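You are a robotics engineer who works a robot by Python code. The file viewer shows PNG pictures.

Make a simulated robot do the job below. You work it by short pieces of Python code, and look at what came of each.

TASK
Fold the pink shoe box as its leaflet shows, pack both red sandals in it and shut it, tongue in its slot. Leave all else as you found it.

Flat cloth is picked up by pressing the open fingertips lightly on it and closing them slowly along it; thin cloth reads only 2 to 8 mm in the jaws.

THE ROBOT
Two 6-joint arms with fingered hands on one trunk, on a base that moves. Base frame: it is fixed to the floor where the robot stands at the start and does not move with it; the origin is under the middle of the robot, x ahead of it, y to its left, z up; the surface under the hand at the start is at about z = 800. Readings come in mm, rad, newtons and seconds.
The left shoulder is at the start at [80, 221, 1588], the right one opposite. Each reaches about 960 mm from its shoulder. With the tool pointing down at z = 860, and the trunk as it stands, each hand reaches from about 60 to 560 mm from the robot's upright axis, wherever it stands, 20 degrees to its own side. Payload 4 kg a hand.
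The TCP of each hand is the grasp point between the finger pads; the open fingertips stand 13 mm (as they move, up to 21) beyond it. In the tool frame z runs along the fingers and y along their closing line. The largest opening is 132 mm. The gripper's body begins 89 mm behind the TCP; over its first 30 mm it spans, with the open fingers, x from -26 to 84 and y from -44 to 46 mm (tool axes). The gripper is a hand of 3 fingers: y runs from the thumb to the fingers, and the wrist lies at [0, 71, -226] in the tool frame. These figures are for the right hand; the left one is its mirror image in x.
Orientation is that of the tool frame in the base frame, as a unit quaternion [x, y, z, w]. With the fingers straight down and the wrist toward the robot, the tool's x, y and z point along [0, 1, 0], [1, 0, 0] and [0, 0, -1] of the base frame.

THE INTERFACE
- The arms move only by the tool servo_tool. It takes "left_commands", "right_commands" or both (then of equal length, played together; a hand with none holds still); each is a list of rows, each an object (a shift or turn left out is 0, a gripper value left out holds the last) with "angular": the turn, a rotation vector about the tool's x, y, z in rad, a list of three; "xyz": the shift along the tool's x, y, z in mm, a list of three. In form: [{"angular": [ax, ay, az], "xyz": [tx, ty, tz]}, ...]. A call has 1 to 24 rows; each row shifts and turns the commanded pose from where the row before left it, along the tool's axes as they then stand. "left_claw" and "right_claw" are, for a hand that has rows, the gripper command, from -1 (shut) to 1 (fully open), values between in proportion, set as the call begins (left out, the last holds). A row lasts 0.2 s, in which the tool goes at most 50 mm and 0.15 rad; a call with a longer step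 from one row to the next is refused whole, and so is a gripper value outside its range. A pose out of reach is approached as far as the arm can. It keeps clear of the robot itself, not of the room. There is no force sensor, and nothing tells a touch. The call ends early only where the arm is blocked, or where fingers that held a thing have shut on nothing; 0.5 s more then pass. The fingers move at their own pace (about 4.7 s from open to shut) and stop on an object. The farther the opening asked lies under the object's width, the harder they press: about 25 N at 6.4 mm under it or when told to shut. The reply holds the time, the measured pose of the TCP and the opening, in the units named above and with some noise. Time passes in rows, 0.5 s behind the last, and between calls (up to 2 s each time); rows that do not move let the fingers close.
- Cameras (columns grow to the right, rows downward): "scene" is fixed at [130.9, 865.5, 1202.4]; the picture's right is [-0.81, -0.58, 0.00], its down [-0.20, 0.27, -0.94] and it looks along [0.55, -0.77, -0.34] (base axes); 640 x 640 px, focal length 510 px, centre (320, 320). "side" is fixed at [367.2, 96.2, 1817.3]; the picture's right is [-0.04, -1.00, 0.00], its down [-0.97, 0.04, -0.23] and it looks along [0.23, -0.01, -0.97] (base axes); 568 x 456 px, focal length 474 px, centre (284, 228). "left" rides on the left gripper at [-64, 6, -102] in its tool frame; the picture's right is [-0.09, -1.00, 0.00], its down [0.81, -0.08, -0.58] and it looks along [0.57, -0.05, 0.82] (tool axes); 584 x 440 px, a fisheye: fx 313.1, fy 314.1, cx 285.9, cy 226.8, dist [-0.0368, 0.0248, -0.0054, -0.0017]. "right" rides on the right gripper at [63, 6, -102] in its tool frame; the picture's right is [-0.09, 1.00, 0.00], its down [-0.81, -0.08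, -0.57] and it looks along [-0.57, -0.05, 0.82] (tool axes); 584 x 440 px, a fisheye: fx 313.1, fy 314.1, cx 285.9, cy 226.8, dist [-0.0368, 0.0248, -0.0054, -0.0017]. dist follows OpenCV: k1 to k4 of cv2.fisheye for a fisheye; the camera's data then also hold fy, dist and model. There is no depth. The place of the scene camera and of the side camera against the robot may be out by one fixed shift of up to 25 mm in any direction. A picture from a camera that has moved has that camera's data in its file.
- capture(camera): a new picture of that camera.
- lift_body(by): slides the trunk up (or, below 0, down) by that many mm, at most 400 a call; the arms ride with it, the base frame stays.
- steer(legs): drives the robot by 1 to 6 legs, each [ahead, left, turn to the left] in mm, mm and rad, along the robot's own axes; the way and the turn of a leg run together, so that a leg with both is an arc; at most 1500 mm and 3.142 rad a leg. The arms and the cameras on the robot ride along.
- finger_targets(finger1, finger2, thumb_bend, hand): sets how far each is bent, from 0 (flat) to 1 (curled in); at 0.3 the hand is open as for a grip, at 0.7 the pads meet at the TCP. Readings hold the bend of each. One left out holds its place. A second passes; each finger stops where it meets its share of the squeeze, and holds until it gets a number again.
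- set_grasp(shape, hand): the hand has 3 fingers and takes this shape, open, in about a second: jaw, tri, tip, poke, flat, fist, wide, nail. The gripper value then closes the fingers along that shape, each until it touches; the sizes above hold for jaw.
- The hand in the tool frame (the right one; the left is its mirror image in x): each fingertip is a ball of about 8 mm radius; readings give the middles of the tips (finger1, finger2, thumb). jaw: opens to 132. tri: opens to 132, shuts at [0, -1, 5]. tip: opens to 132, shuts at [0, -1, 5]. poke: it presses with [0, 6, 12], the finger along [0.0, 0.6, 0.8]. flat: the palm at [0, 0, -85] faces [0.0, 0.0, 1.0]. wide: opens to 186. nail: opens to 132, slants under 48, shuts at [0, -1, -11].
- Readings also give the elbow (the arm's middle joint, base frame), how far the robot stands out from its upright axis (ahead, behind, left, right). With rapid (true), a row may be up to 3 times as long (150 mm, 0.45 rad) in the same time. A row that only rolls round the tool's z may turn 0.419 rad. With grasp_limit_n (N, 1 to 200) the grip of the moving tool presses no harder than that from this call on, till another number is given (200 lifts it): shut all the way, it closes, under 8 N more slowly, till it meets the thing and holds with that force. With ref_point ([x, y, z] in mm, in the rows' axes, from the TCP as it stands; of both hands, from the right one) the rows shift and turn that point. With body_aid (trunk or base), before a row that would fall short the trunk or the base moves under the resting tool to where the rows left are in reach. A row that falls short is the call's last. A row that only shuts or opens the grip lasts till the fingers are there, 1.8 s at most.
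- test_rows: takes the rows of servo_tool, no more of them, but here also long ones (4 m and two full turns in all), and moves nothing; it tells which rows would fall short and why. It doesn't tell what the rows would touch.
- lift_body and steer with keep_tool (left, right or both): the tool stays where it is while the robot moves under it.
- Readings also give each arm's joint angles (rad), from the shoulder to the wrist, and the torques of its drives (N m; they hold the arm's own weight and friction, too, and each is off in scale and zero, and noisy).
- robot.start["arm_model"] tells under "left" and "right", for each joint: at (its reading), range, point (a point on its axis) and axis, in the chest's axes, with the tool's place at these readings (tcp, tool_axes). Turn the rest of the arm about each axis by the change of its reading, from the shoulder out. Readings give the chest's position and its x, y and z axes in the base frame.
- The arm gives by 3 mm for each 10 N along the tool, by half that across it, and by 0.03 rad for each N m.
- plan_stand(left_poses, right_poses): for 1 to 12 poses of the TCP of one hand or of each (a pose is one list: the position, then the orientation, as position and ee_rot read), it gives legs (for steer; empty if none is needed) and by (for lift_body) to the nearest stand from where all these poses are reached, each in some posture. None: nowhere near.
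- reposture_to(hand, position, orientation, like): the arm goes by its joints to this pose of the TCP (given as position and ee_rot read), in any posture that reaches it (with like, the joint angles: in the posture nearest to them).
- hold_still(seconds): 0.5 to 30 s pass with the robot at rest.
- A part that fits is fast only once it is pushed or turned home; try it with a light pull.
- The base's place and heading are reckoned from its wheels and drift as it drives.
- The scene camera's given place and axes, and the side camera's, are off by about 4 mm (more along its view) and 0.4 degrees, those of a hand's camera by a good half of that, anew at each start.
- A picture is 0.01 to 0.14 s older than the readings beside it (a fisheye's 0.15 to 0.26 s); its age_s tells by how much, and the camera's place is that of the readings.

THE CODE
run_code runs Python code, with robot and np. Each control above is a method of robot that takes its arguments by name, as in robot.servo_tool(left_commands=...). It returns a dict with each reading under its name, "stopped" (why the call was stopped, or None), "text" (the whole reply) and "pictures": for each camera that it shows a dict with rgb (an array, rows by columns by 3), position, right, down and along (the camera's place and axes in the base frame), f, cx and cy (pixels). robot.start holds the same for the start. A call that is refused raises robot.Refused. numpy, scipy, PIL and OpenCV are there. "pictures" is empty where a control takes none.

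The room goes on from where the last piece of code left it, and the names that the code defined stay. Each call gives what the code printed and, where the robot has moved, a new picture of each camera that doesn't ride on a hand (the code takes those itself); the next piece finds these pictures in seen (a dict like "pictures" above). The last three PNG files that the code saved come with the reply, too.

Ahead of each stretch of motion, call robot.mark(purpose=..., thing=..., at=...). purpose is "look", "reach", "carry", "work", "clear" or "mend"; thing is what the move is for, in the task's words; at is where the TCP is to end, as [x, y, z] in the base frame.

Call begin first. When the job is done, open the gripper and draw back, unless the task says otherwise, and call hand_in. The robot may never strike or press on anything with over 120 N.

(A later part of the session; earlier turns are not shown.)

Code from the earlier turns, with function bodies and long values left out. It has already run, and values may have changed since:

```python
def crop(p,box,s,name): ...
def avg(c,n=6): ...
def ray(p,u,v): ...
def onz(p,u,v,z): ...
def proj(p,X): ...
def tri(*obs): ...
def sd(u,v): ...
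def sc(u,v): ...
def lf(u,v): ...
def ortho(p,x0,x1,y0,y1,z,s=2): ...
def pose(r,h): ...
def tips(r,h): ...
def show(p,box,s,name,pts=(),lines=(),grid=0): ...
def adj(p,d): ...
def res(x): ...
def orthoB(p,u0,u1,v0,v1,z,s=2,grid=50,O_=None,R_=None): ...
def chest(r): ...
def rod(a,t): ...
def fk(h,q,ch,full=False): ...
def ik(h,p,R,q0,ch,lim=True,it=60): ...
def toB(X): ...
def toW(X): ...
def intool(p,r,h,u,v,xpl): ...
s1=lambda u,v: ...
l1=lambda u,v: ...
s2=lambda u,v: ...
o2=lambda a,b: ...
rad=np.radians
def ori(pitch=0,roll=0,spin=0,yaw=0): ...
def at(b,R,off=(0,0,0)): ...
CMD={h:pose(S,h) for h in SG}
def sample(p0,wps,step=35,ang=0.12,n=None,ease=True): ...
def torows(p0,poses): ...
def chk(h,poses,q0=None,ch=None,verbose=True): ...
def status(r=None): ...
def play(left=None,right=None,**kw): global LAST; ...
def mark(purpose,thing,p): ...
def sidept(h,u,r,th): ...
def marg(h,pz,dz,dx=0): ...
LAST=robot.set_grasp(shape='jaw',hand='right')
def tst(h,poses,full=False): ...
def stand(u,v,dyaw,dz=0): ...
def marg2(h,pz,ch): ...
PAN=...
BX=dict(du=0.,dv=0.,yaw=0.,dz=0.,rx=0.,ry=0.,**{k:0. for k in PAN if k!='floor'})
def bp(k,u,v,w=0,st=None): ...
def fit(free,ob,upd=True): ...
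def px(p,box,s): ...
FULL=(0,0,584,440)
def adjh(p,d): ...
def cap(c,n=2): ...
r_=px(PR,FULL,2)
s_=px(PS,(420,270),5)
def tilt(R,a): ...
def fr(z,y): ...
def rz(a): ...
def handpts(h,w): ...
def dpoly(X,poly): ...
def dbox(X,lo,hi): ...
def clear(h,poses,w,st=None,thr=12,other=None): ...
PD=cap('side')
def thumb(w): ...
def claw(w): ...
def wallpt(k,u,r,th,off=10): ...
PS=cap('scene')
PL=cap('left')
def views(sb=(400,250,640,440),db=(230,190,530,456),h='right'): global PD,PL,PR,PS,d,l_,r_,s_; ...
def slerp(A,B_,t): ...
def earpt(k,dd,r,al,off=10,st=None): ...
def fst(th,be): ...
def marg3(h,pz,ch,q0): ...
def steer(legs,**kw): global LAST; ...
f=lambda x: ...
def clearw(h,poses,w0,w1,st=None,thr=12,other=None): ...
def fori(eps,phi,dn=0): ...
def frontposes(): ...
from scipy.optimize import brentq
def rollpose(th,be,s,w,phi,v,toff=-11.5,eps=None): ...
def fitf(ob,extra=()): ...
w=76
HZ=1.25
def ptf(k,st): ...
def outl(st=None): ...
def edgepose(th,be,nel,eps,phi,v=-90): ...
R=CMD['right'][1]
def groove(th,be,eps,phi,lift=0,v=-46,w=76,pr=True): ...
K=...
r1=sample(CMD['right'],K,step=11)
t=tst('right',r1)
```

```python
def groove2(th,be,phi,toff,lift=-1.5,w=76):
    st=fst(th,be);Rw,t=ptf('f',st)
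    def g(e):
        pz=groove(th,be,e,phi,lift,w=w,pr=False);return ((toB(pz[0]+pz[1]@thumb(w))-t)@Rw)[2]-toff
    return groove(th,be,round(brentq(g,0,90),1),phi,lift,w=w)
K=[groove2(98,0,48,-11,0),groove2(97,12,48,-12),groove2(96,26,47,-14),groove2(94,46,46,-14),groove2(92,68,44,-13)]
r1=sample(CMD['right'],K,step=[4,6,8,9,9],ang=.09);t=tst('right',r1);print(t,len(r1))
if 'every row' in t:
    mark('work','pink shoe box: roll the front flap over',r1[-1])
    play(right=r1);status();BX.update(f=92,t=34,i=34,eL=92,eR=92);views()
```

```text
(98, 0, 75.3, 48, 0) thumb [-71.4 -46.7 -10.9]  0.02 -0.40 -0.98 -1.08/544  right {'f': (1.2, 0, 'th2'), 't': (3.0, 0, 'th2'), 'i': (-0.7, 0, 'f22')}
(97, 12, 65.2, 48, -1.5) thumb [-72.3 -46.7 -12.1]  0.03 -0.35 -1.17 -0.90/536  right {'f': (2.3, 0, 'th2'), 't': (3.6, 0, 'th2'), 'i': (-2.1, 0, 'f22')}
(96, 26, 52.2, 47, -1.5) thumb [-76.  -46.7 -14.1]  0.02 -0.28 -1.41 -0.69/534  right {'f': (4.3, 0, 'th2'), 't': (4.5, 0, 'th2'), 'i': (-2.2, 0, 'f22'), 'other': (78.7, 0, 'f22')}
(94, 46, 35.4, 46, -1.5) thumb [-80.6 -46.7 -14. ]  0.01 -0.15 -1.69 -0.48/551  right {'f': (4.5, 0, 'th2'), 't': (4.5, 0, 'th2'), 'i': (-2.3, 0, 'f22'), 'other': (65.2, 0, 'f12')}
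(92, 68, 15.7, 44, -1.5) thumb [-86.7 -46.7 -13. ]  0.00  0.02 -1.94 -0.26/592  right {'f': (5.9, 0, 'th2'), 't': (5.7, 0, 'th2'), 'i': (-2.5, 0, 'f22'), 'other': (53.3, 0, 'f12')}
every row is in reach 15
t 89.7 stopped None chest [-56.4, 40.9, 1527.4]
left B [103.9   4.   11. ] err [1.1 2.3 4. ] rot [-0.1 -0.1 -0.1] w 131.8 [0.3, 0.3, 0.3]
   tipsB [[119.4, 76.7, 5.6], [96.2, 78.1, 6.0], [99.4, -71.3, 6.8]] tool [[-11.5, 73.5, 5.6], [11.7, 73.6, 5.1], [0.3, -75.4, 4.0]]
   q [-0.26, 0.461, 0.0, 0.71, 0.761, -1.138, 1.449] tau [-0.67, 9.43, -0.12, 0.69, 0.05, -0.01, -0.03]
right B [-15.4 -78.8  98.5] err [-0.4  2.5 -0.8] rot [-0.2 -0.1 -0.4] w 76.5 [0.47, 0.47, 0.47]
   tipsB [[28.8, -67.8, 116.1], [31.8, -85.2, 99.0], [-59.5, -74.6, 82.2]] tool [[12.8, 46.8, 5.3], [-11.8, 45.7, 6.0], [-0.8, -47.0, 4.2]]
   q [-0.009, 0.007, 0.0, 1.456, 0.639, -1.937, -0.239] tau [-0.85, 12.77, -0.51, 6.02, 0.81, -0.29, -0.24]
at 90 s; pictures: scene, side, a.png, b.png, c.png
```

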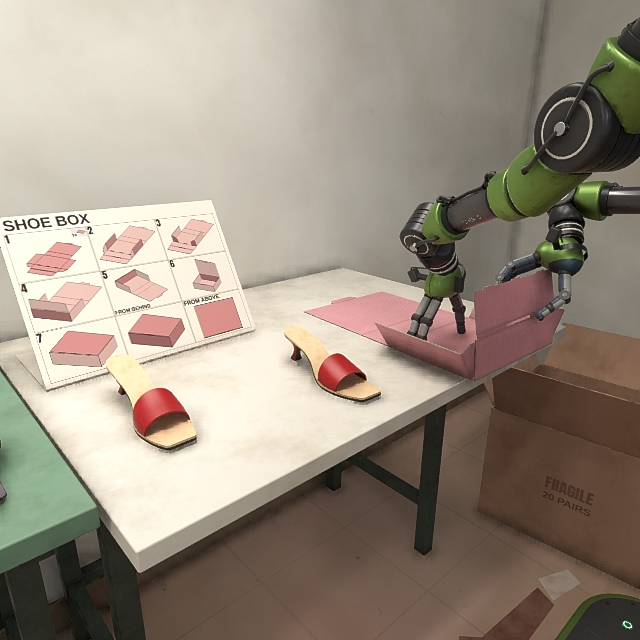

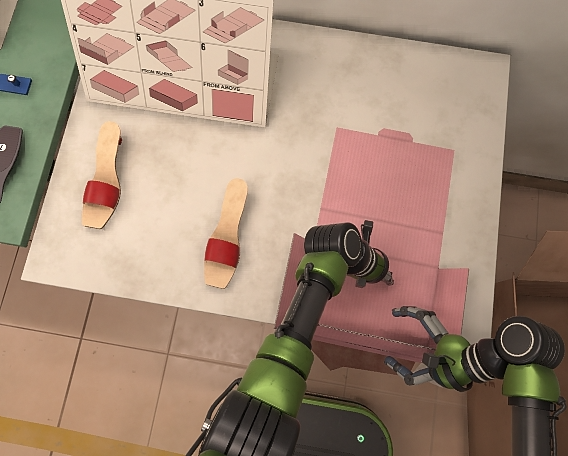

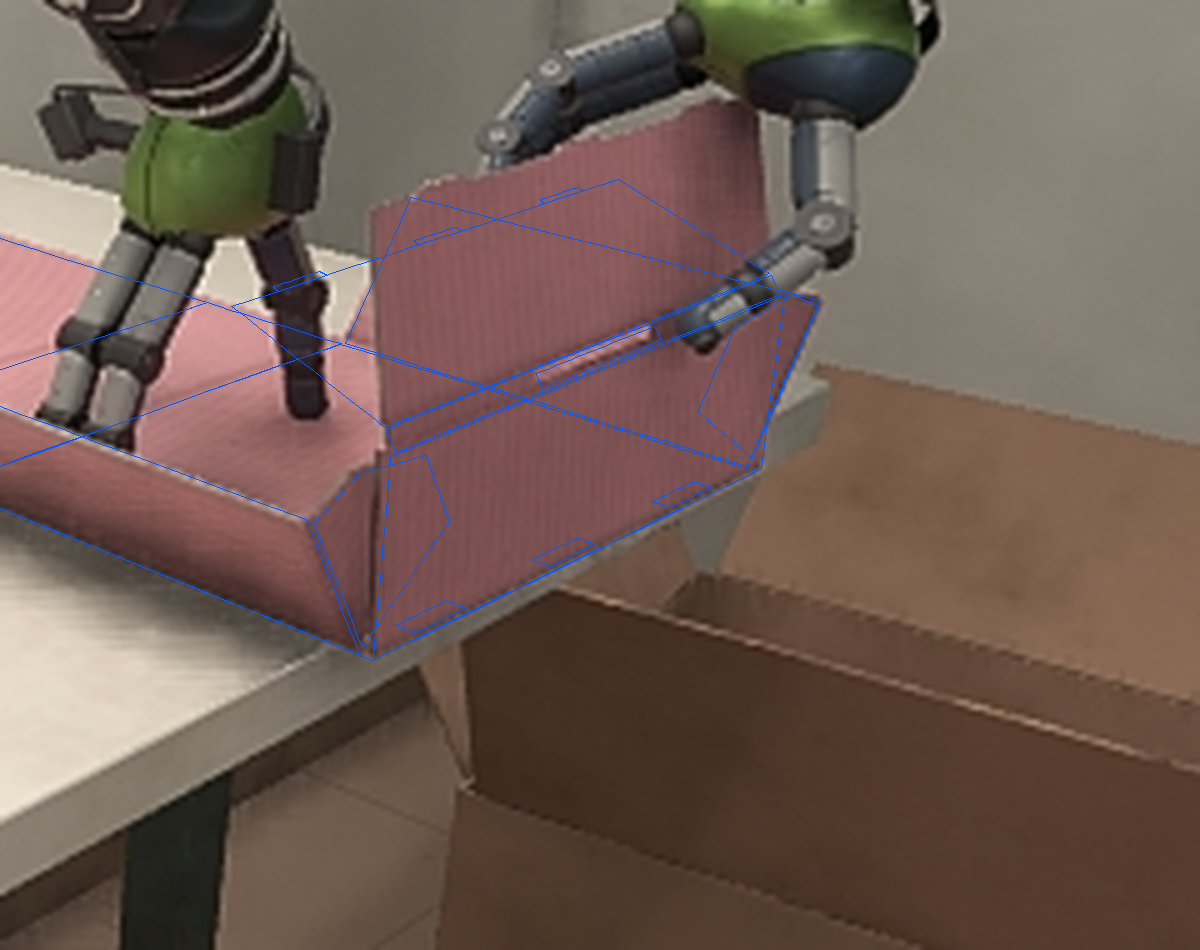

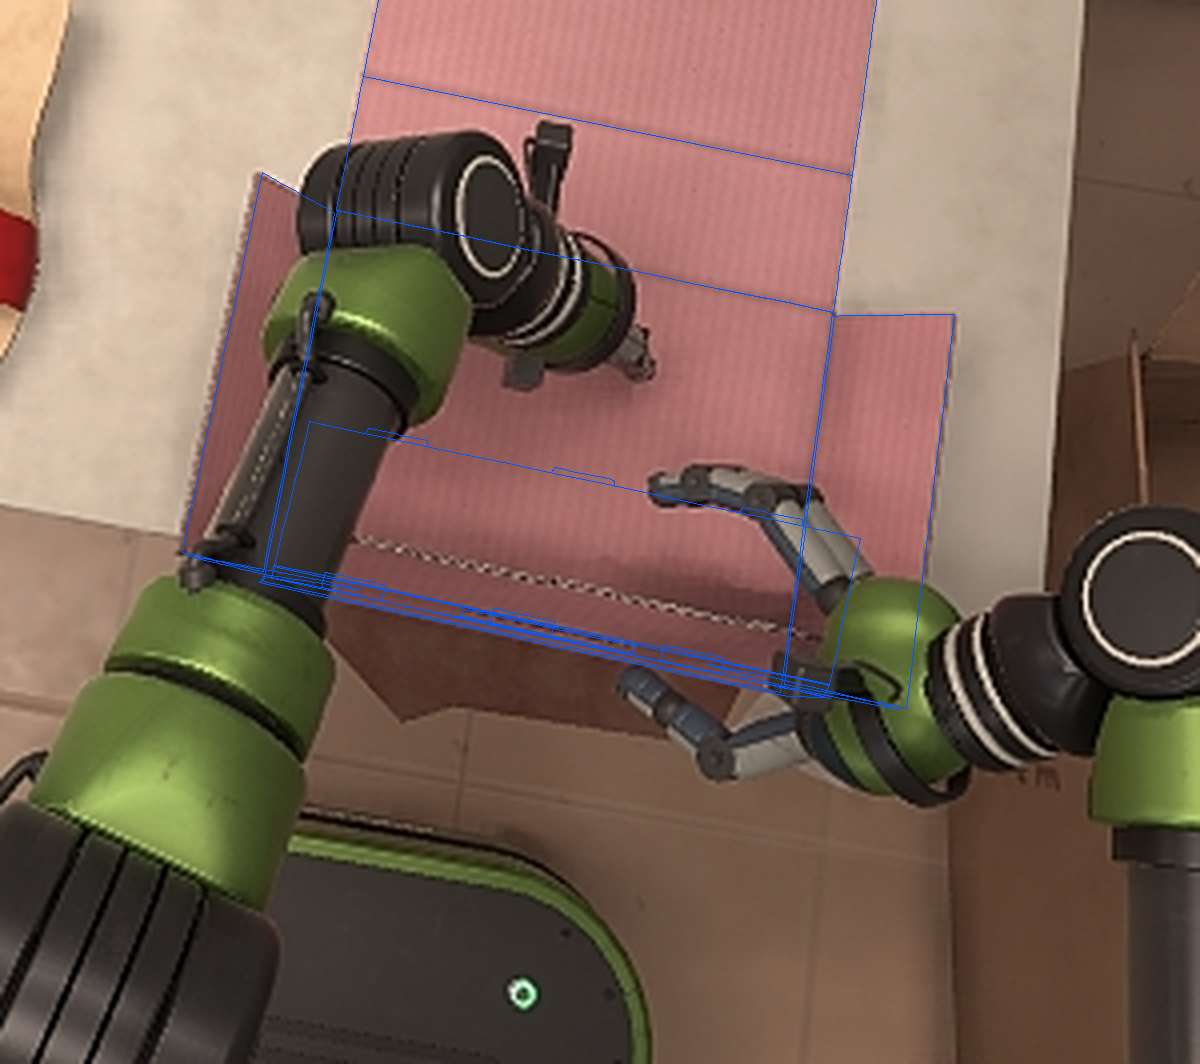

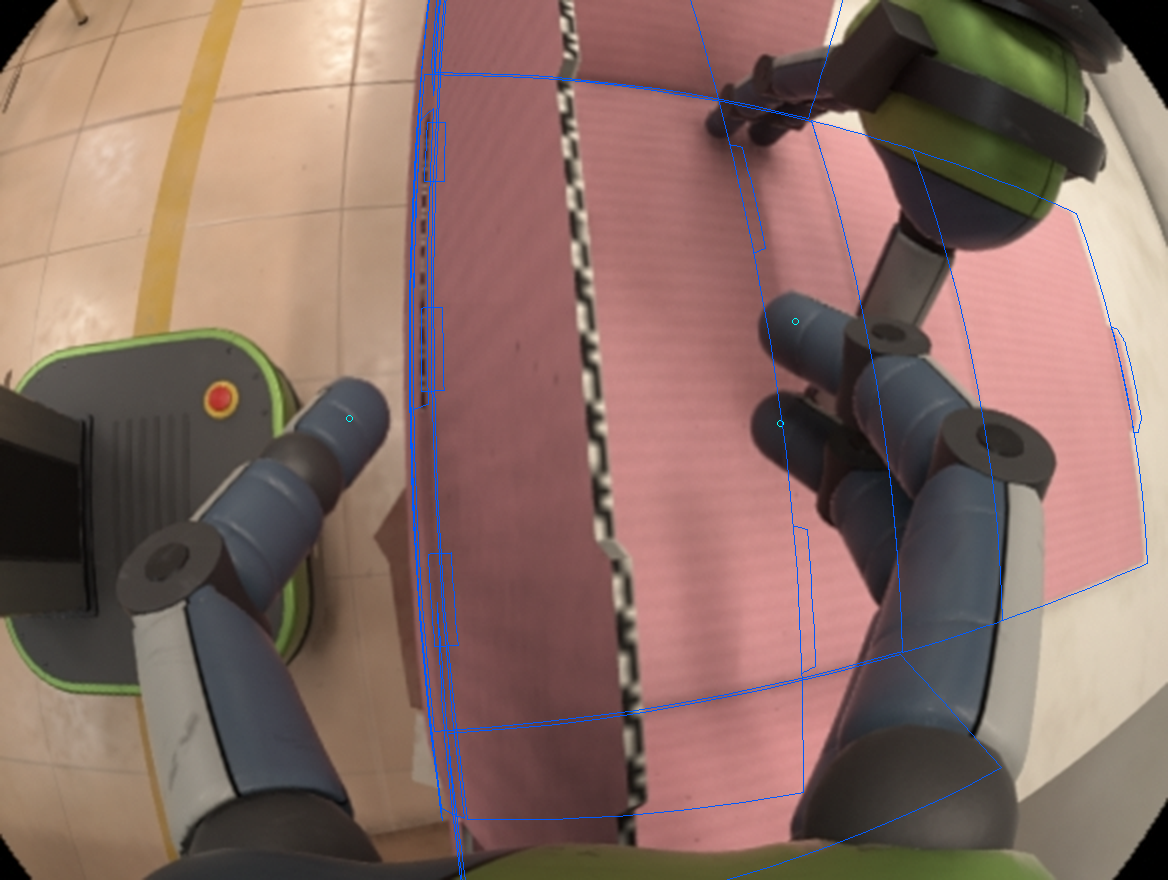

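```python
BX.update(f=95,t=4,i=4)
fitf([(('f',-78,137),s_(378,452)),(('i',-158.7,130.8),s_(370,212)),(('t',-82,41.5),s_(535,381)),(('t',-82,-41.5),s_(652,331)),(('i',-160,-74),r_(612,549)),(('i',-160,-104),r_(633,810)),(('i',-160,-15),r_(568,68)),(('t',-82,-41.5),r_(424,408))])
p,R=pose(LAST,'right')
for v in(-131,-115,-103,-90):print(v,(toW(bp('i',-158.7,v))-p)@R)
show(PS,(510,230,600,330),10,'a.png',tips(LAST,'right'),outl());show(PL,FULL,2,'c.png',[],outl())
```

```text
[94.3  9.9] [[1.1, 0.5], [0.2, 0.7], [0.4, -0.1], [0.7, 0.3], [0.2, -5.3], [-1.0, 3.8], [1.2, 2.5], [0.5, -0.5]]
fingers in flap coords [[-135.8  -34.3   60.4]
 [-120.   -51.6   68.1]]
-131 [-22.6   6.6 -97.9]
-115 [-11.1   6.5 -86.8]
-103 [ -2.4   6.4 -78.5]
-90 [  7.    6.3 -69.5]
at 90 s; pictures: a.png, c.png
```

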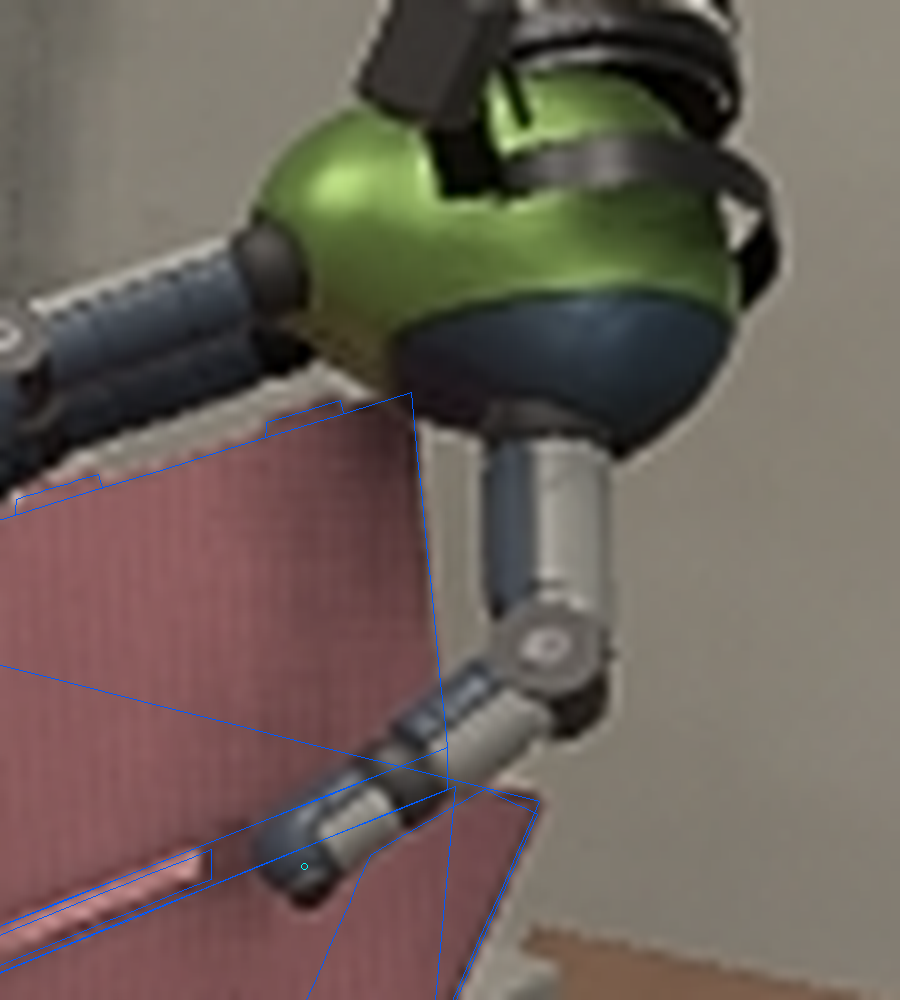

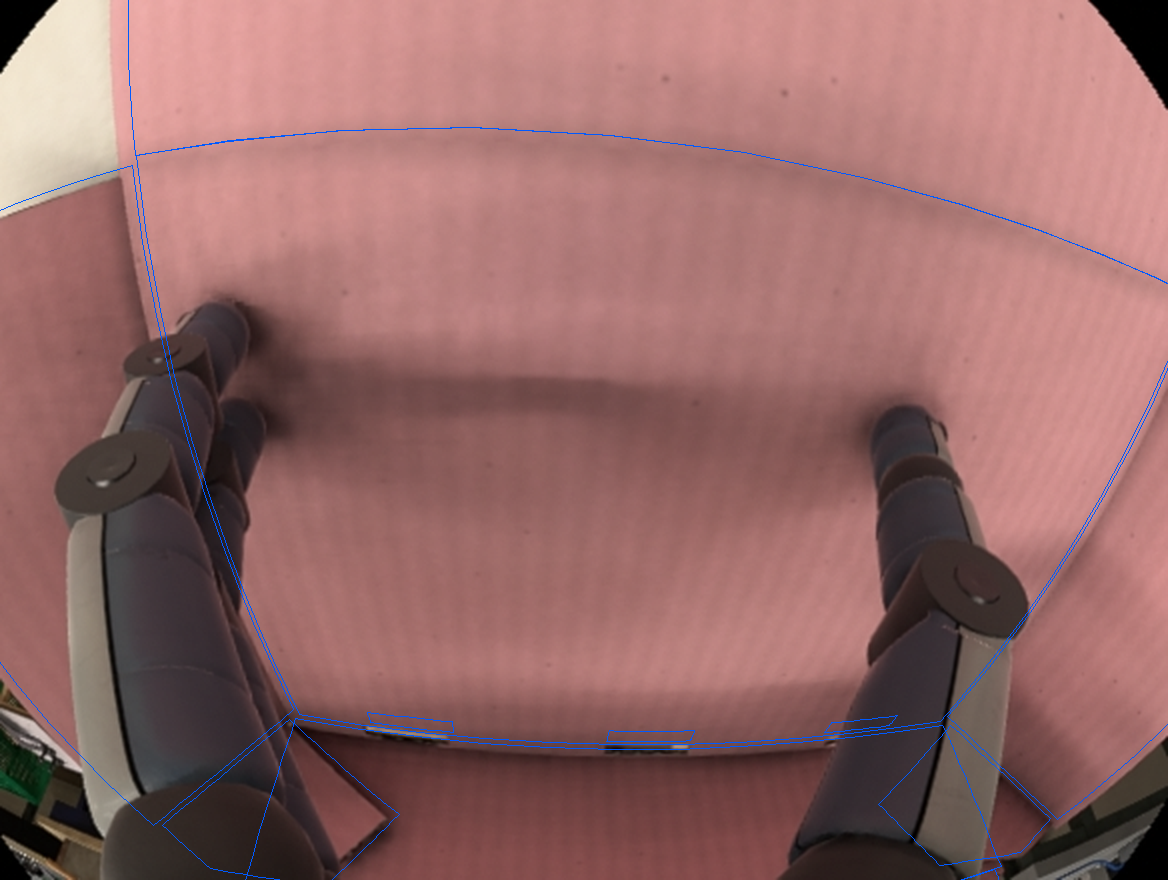

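```python
def palmpose(th,be,eps,phi,vc,w):
    st=fst(th,be);R=fori(eps,phi);h=np.hypot(28*np.sin(rad(phi)),40*np.cos(rad(phi)));zp=rz(BX['yaw'])@np.array([np.sin(rad(eps)),0,-np.cos(rad(eps))])
    pz=at(bp('i',-158.7,vc,0,st)-h*zp,R,(0,8,-125))
    print((th,be),bp('i',-158.7,vc,0,st),toB(pz[0]),marg3('right',pz,chest(LAST),LAST['right_joint angles']),end=' ');clear('right',[pz],w,dict(st,eR=85 if th>70 else 70),thr=12,other=([CMD['left']],132));return pz
print(toB(CMD['right'][0]));palmpose(94.3,10,15.7,44,-134,76)
K=[palmpose(88,24,15,40,-129,95),palmpose(78,42,14,35,-123,115),palmpose(65,61,13,31,-119,132),palmpose(52,80,12,29,-117,132),palmpose(42,96,11,28,-116,132)]
r1=sample(CMD['right'],K,step=5);chk('right',r1);print(tst('right',r1),len(r1))
```

```text
[-15.  -81.4  99.3]
(94.3, 10) [ -27.6 -165.5  153.1] [-17.2 -79.   97.8] -0.01  0.02 -1.94 -0.25/590  right {'f': (9.9, 0, 'th2'), 't': (9.3, 0, 'th2'), 'i': (-2.8, 0, 'palm'), 'other': (53.8, 0, 'f12')}
(88, 24) [ -26.3 -160.5  150.4] [-15.5 -80.5  90.1] -0.03  0.02 -1.92 -0.19/590  right {'f': (7.6, 0, 'th2'), 't': (7.7, 0, 'th2'), 'i': (-2.5, 0, 'palm'), 'other': (46.5, 0, 'f12')}
(78, 42) [ -30.1 -154.4  144.6] [-19.2 -83.   78.7] -0.07  0.01 -1.91 -0.12/589  right {'f': (9.9, 0, 'th2'), 't': (9.9, 0, 'th2'), 'i': (-2.1, 0, 'palm'), 'other': (45.8, 0, 'f12')}
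(65, 61) [ -40.1 -150.   135.2] [-29.8 -86.   65.3] -0.10 -0.00 -1.89 -0.06/588  right {'f': (9.5, 0, 'th1'), 't': (8.3, 0, 'th1'), 'i': (-1.9, 0, 'palm'), 'other': (46.1, 0, 'f12')}
(52, 80) [ -49.1 -147.7  121.7] [-39.7 -87.4  49.8] -0.11 -0.01 -1.87 -0.04/594  right {'f': (4.1, 0, 'th1'), 't': (2.1, 0, 'th1'), 'i': (-1.7, 0, 'palm'), 'other': (51.4, 0, 'f12')}
(42, 96) [ -53.5 -146.5  107.6] [-45.3 -88.1  34.7] -0.12 -0.01 -1.84 -0.04/604  right {'f': (-0.8, 0, 'th1'), 't': (-3.6, 0, 'th1'), 'i': (-3.5, 0, 'th1'), 'other': (55.5, 0, 'f12')}
right n 16 err 0.0002 14 min [-0.12 -0.01  1.37  0.47 -1.94 -0.24] max [-0.01  0.02  1.45  0.62 -1.84 -0.04] dq 0.03
every row is in reach 16
at 90 s; pictures: scene, side
```

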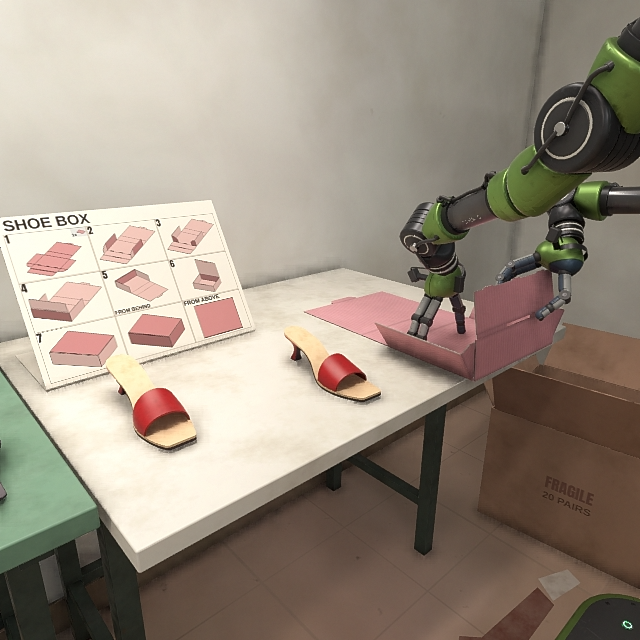

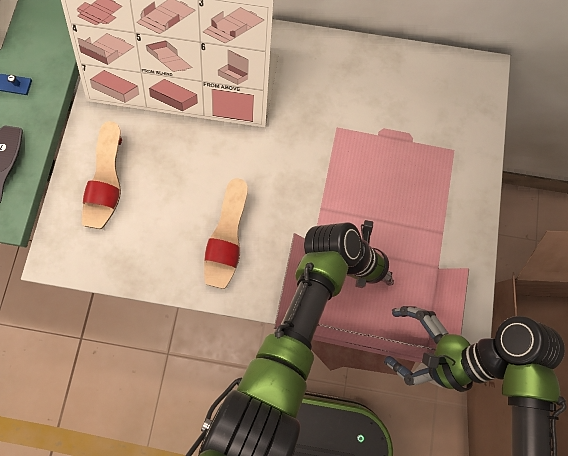

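```python
r1=sample(CMD['right'],K[:4],step=5.5)
mark('work','pink shoe box: crease the front flap',r1[-1])
play(right=r1,right_claw=1);status();BX.update(f=52,t=40,i=40,eL=72,eR=72);views()
```

```text
t 92.7 stopped None chest [-58.3, 42.3, 1526.6]
left B [103.7   3.7  11. ] err [0.9 2.1 4. ] rot [-0.1 -0.2 -0.1] w 131.7 [0.3, 0.3, 0.3]
   tipsB [[119.2, 76.5, 5.6], [96.1, 77.9, 6.0], [99.3, -71.5, 6.8]] tool [[-11.5, 73.5, 5.6], [11.7, 73.6, 5.1], [0.3, -75.4, 4.0]]
   q [-0.26, 0.464, 0.0, 0.702, 0.763, -1.134, 1.445] tau [-0.35, 8.76, -0.69, 0.91, 0.0, -0.22, 0.06]
right B [-39.2 -86.2  54.2] err [0.6 1.2 4.4] rot [-1.1  0.2 -0.5] w 132.0 [0.3, 0.29, 0.25]
   tipsB [[33.7, -77.0, 70.4], [35.4, -97.0, 58.9], [-111.6, -80.3, 34.6]] tool [[11.3, 74.2, 4.8], [-11.8, 74.3, 5.9], [0.5, -75.1, 5.1]]
   q [-0.127, -0.023, 0.0, 1.456, 0.48, -1.883, -0.007] tau [-1.92, 4.54, -0.59, 1.17, 0.1, 0.47, -0.2]
at 93 s; pictures: scene, side, a.png, b.png, c.png
```

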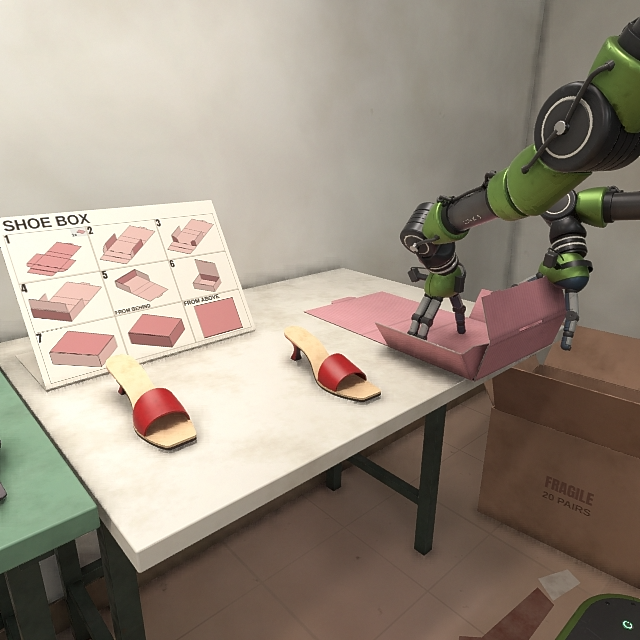

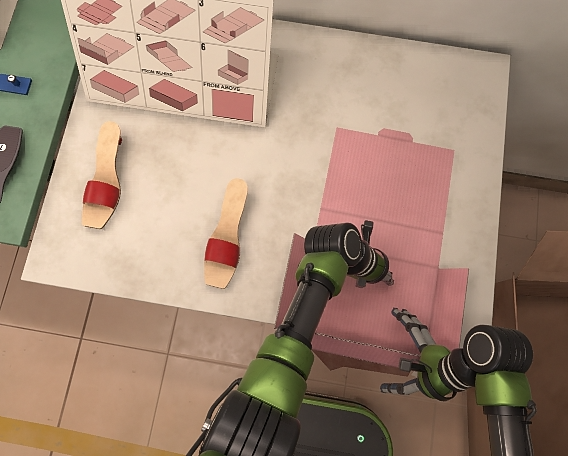

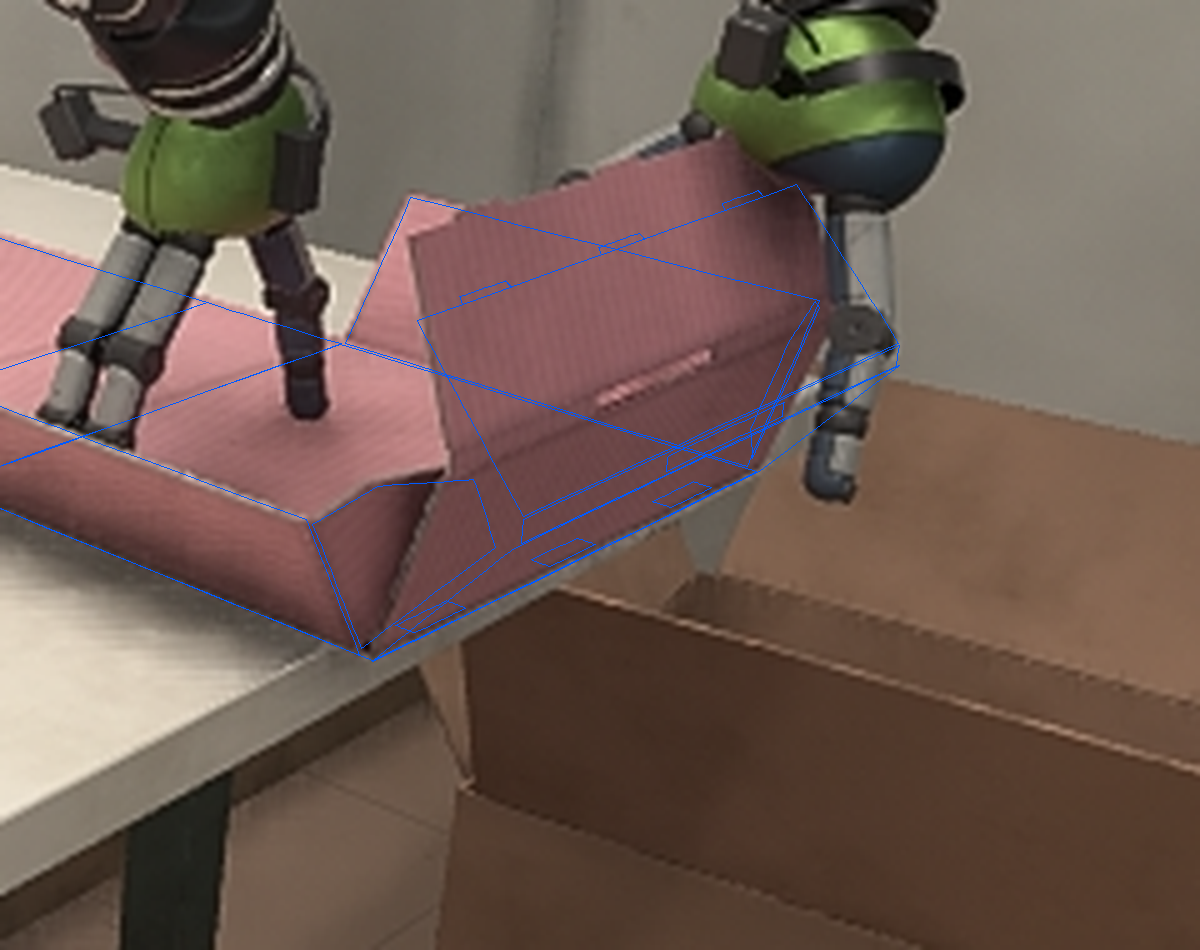

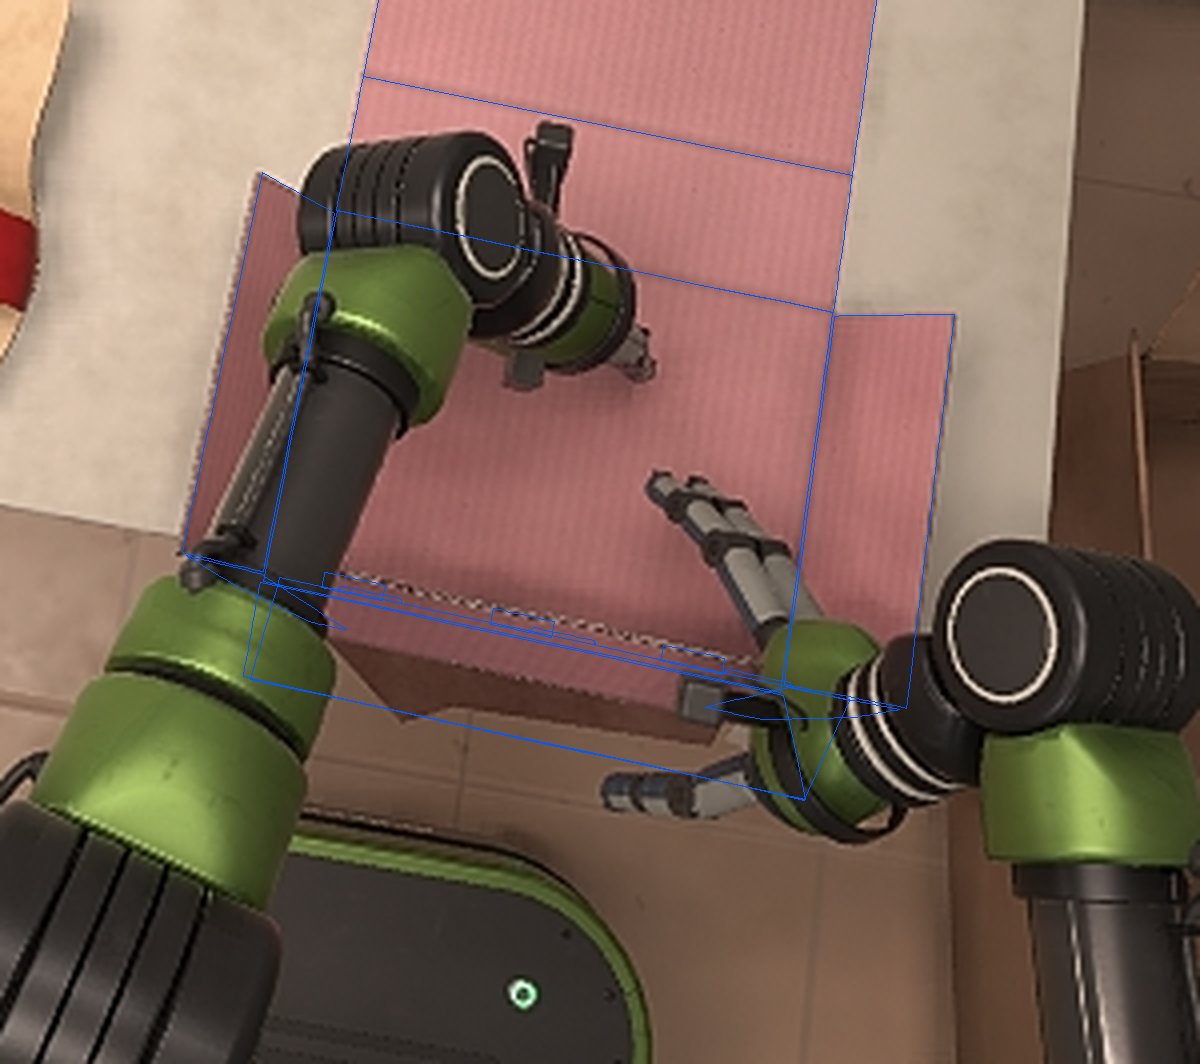

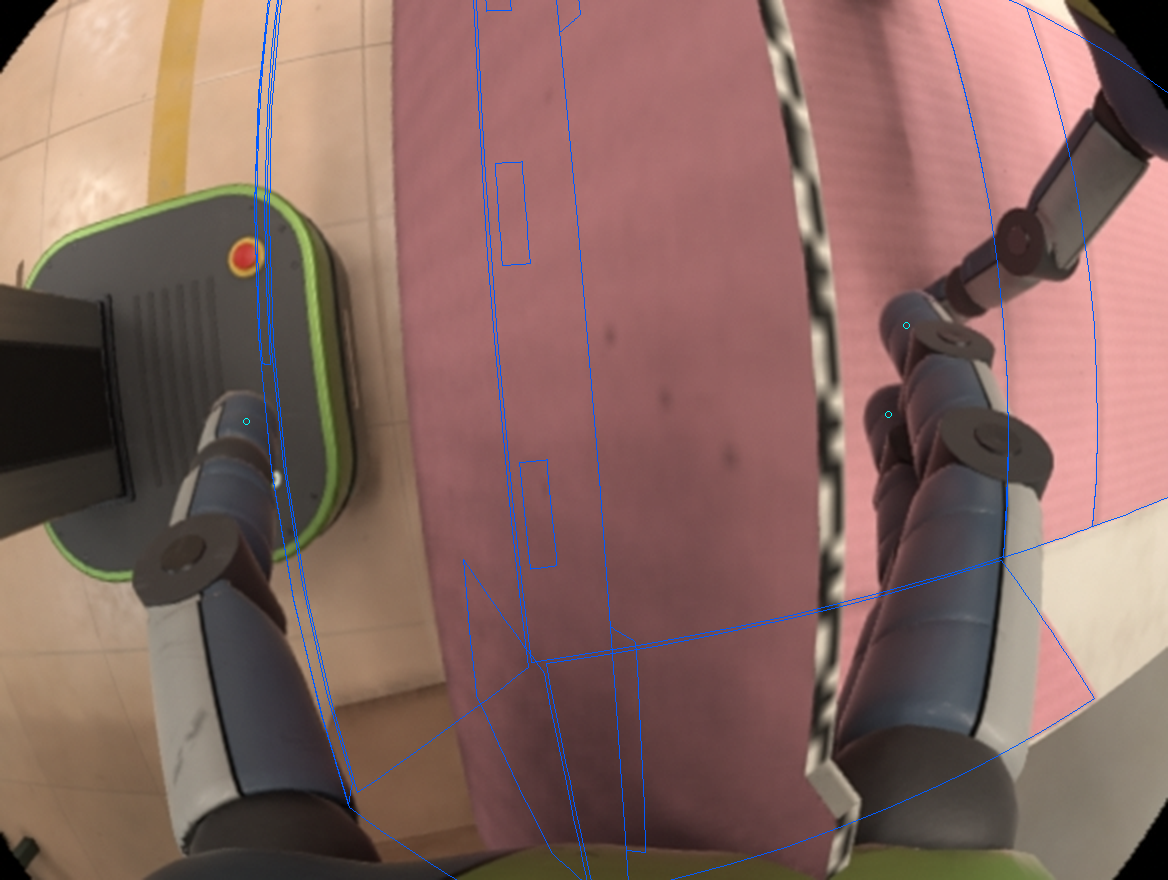

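```python
import inspect
print(BX)
status()
```

```text
{'du': np.float64(-43.25038861012085), 'dv': np.float64(-30.796824024560056), 'yaw': np.float64(-2.1275487787177405), 'dz': -2.8, 'rx': 0.0, 'ry': 0.0, 'sR': 57.5, 'sL': 56.5, 'eR': 72, 'eL': 72, 'f': 52, 't': 40, 'i': 40, 'b': 0.0, 'l': 0.0, 'g': 0.0}
t 92.7 stopped None chest [-58.3, 42.3, 1526.6]
left B [103.7   3.7  11. ] err [0.9 2.1 4. ] rot [-0.1 -0.2 -0.1] w 131.7 [0.3, 0.3, 0.3]
   tipsB [[119.2, 76.5, 5.6], [96.1, 77.9, 6.0], [99.3, -71.5, 6.8]] tool [[-11.5, 73.5, 5.6], [11.7, 73.6, 5.1], [0.3, -75.4, 4.0]]
   q [-0.26, 0.464, 0.0, 0.702, 0.763, -1.134, 1.445] tau [-0.35, 8.76, -0.69, 0.91, 0.0, -0.22, 0.06]
right B [-39.2 -86.2  54.2] err [0.6 1.2 4.4] rot [-1.1  0.2 -0.5] w 132.0 [0.3, 0.29, 0.25]
   tipsB [[33.7, -77.0, 70.4], [35.4, -97.0, 58.9], [-111.6, -80.3, 34.6]] tool [[11.3, 74.2, 4.8], [-11.8, 74.3, 5.9], [0.5, -75.1, 5.1]]
   q [-0.127, -0.023, 0.0, 1.456, 0.48, -1.883, -0.007] tau [-1.92, 4.54, -0.59, 1.17, 0.1, 0.47, -0.2]
at 93 s; pictures: none, as the robot has not moved
```

```python
BX.update(f=73,t=19,i=19)
views()
fitf([(('f',-78,137),s_(447,478)),(('i',-158.7,130.8),s_(408,238)),(('t',-82,41.5),s_(596,403)),(('t',-82,-41.5),s_(712,352))])
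views()
```

```text
[76.6 34.9] [[-1.0, 0.6], [-0.0, 0.1], [-0.0, 0.1], [0.3, 0.3]]
fingers in flap coords [[-112.7  -43.3   96.7]
 [-102.9  -63.3  103.2]]
at 93 s; pictures: a.png, b.png, c.png
```

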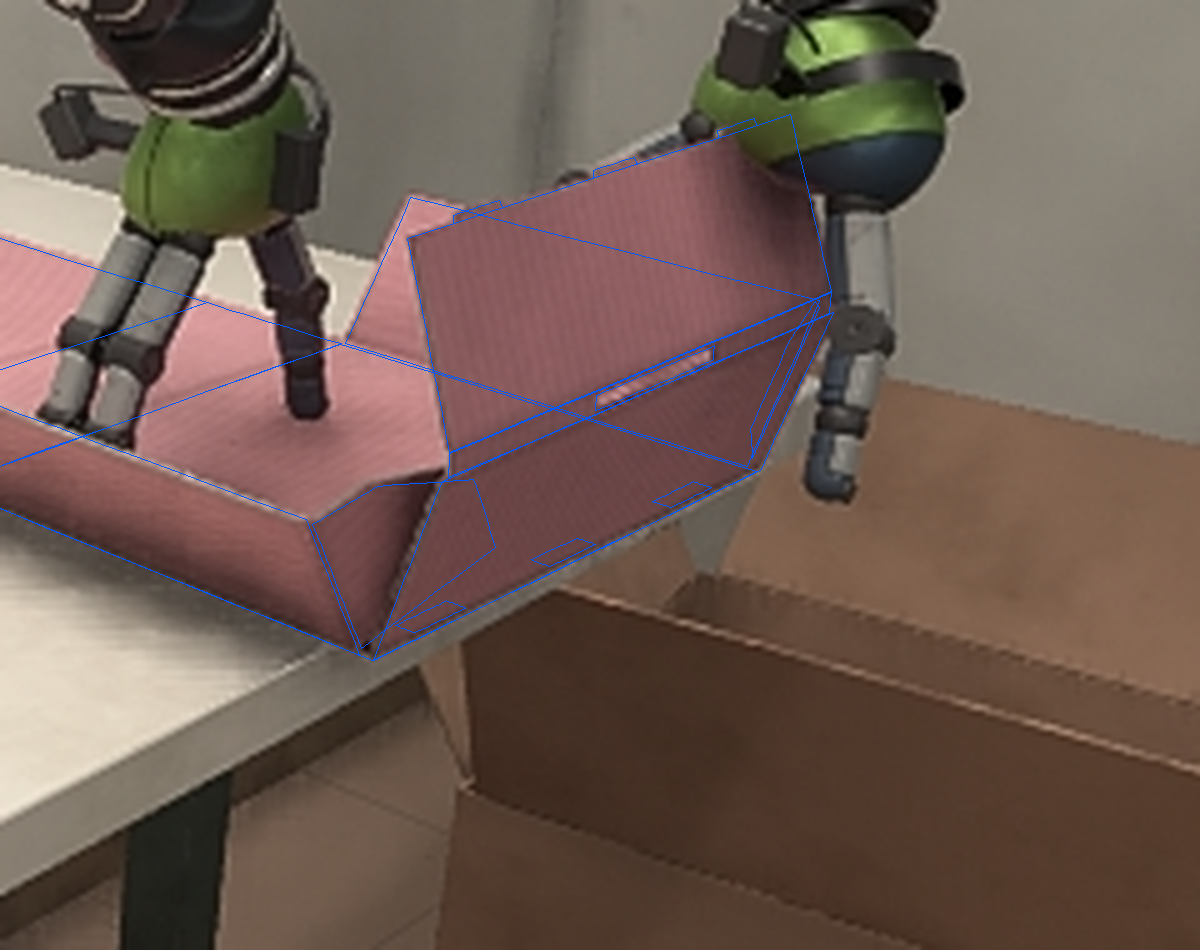

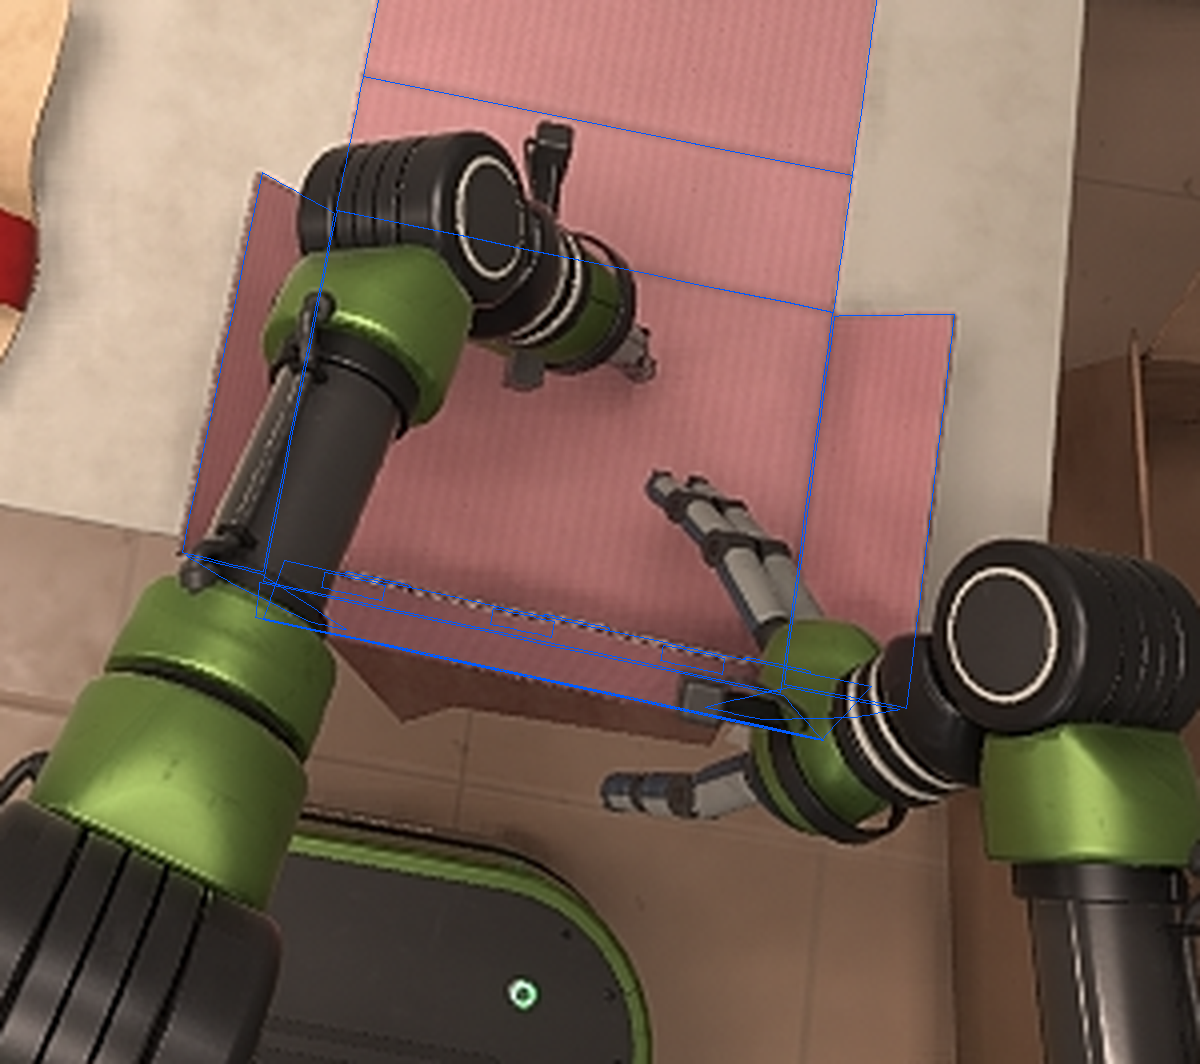

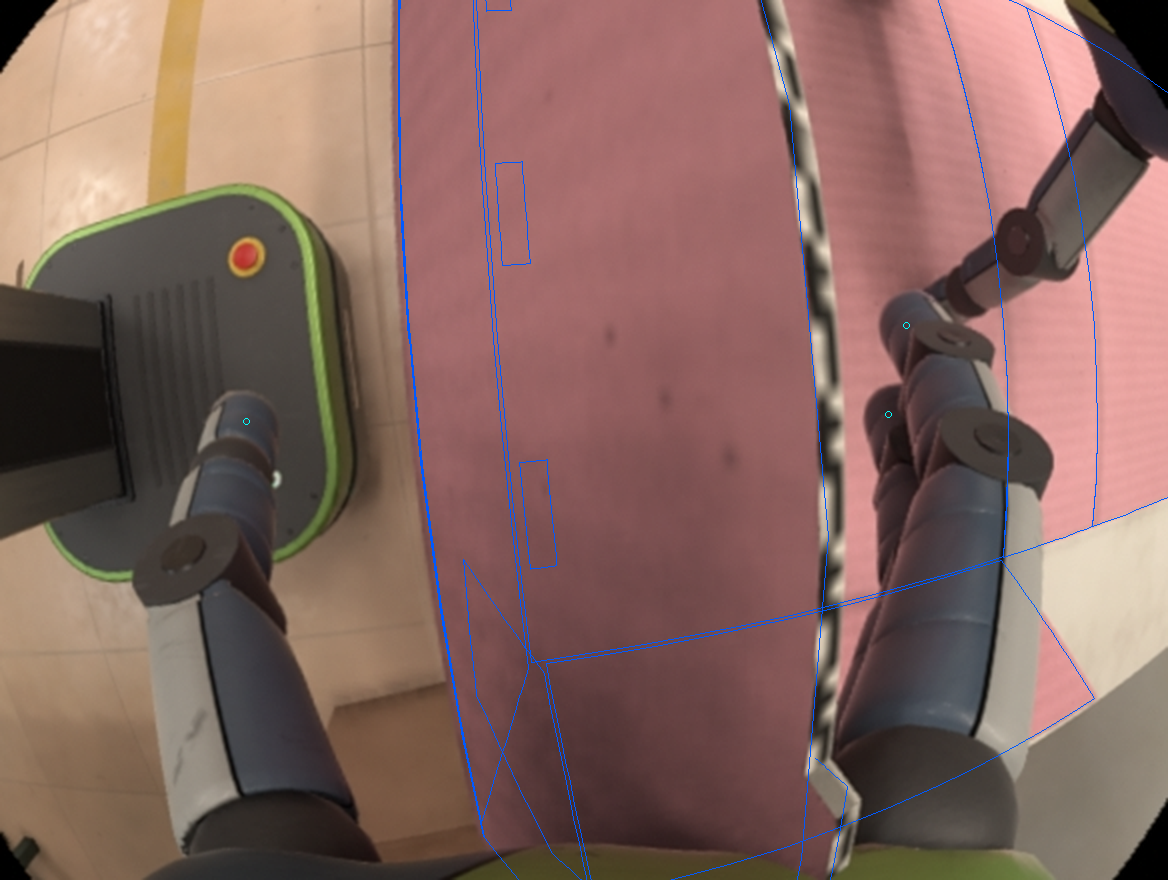

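```python
for k in ['sL','eL','f','t','i','g']: print(k,PAN[k][:3],np.round(PAN[k][3],1).tolist())
print(HZ)
p,R=pose(LAST,'right')
for v in (-131,-103,-89,-75,-50,0):
    print(v,(toW(bp('i',-158.7,v))-p)@R,(toW(bp('t',-82,v))-p)@R)
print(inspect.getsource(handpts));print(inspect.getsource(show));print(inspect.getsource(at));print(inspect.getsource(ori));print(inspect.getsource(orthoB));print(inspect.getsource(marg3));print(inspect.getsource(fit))
show(PL,FULL,2,'a.png',tips(LAST,'left'),outl())
show(PS,(440,320,520,400),12,'b.png',[],[])
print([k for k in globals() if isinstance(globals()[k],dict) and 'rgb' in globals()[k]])
```

```text
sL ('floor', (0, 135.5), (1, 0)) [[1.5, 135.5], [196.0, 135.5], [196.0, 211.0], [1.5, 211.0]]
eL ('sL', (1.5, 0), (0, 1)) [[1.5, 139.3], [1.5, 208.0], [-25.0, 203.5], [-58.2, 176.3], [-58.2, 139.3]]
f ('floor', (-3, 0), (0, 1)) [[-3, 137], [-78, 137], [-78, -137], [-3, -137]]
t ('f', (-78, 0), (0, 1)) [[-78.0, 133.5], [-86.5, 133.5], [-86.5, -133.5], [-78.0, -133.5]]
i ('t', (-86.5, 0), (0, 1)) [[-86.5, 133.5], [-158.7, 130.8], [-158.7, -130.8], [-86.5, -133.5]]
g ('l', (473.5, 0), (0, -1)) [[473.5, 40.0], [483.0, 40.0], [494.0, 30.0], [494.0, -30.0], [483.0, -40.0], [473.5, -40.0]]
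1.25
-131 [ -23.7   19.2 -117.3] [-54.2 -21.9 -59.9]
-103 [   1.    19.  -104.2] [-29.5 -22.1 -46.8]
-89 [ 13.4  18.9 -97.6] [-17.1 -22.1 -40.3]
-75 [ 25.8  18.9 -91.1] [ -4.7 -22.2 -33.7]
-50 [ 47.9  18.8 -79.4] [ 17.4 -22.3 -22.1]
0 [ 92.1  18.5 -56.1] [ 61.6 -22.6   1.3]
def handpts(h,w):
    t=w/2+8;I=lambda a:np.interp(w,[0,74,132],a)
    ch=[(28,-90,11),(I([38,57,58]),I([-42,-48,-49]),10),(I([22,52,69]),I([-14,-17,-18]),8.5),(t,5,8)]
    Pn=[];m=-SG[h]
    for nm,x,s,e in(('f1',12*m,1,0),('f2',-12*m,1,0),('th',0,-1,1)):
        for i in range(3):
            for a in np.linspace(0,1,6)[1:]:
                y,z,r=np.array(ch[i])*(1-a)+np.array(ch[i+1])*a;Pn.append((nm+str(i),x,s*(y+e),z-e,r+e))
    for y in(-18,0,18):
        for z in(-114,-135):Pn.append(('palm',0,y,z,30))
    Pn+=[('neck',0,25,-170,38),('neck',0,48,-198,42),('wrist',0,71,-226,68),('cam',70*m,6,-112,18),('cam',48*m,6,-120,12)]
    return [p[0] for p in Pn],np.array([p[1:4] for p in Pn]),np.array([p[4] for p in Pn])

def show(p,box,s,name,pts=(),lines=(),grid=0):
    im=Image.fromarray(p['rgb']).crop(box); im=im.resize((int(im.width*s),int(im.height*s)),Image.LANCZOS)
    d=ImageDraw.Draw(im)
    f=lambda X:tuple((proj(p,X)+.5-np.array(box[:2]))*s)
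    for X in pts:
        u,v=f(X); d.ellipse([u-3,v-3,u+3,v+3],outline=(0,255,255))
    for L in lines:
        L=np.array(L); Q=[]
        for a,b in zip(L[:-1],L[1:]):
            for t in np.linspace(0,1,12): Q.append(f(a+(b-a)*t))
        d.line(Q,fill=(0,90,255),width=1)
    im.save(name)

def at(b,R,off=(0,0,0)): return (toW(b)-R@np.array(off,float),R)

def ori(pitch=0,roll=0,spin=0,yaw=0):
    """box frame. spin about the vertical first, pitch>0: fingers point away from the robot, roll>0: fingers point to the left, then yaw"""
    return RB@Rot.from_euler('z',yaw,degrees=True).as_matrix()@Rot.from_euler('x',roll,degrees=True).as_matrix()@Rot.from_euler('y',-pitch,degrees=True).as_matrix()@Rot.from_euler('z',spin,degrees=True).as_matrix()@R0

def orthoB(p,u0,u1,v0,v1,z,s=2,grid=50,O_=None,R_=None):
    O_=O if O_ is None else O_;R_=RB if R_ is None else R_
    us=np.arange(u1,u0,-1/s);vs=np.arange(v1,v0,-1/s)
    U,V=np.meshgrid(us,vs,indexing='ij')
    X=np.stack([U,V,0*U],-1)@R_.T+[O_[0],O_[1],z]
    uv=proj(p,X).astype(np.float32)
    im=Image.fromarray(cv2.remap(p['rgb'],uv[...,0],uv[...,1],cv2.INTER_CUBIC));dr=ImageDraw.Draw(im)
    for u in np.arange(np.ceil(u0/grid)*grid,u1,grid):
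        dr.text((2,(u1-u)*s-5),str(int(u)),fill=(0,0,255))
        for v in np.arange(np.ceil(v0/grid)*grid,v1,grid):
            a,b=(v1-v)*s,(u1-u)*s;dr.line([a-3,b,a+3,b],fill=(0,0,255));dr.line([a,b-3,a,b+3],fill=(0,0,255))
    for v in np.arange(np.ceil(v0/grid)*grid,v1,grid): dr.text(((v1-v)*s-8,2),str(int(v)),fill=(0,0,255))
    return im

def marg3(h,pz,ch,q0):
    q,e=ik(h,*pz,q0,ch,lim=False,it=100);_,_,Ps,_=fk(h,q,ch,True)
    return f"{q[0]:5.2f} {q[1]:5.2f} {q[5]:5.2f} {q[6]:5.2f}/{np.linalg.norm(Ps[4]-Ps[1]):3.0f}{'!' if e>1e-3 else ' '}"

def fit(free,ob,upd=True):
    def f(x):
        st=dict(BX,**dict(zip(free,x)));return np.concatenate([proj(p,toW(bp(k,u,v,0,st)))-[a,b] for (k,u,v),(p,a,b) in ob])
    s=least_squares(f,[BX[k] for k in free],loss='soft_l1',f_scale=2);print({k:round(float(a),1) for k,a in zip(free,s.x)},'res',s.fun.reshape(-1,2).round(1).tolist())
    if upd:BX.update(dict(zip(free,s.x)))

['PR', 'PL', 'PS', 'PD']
at 93 s; pictures: a.png, b.png
```

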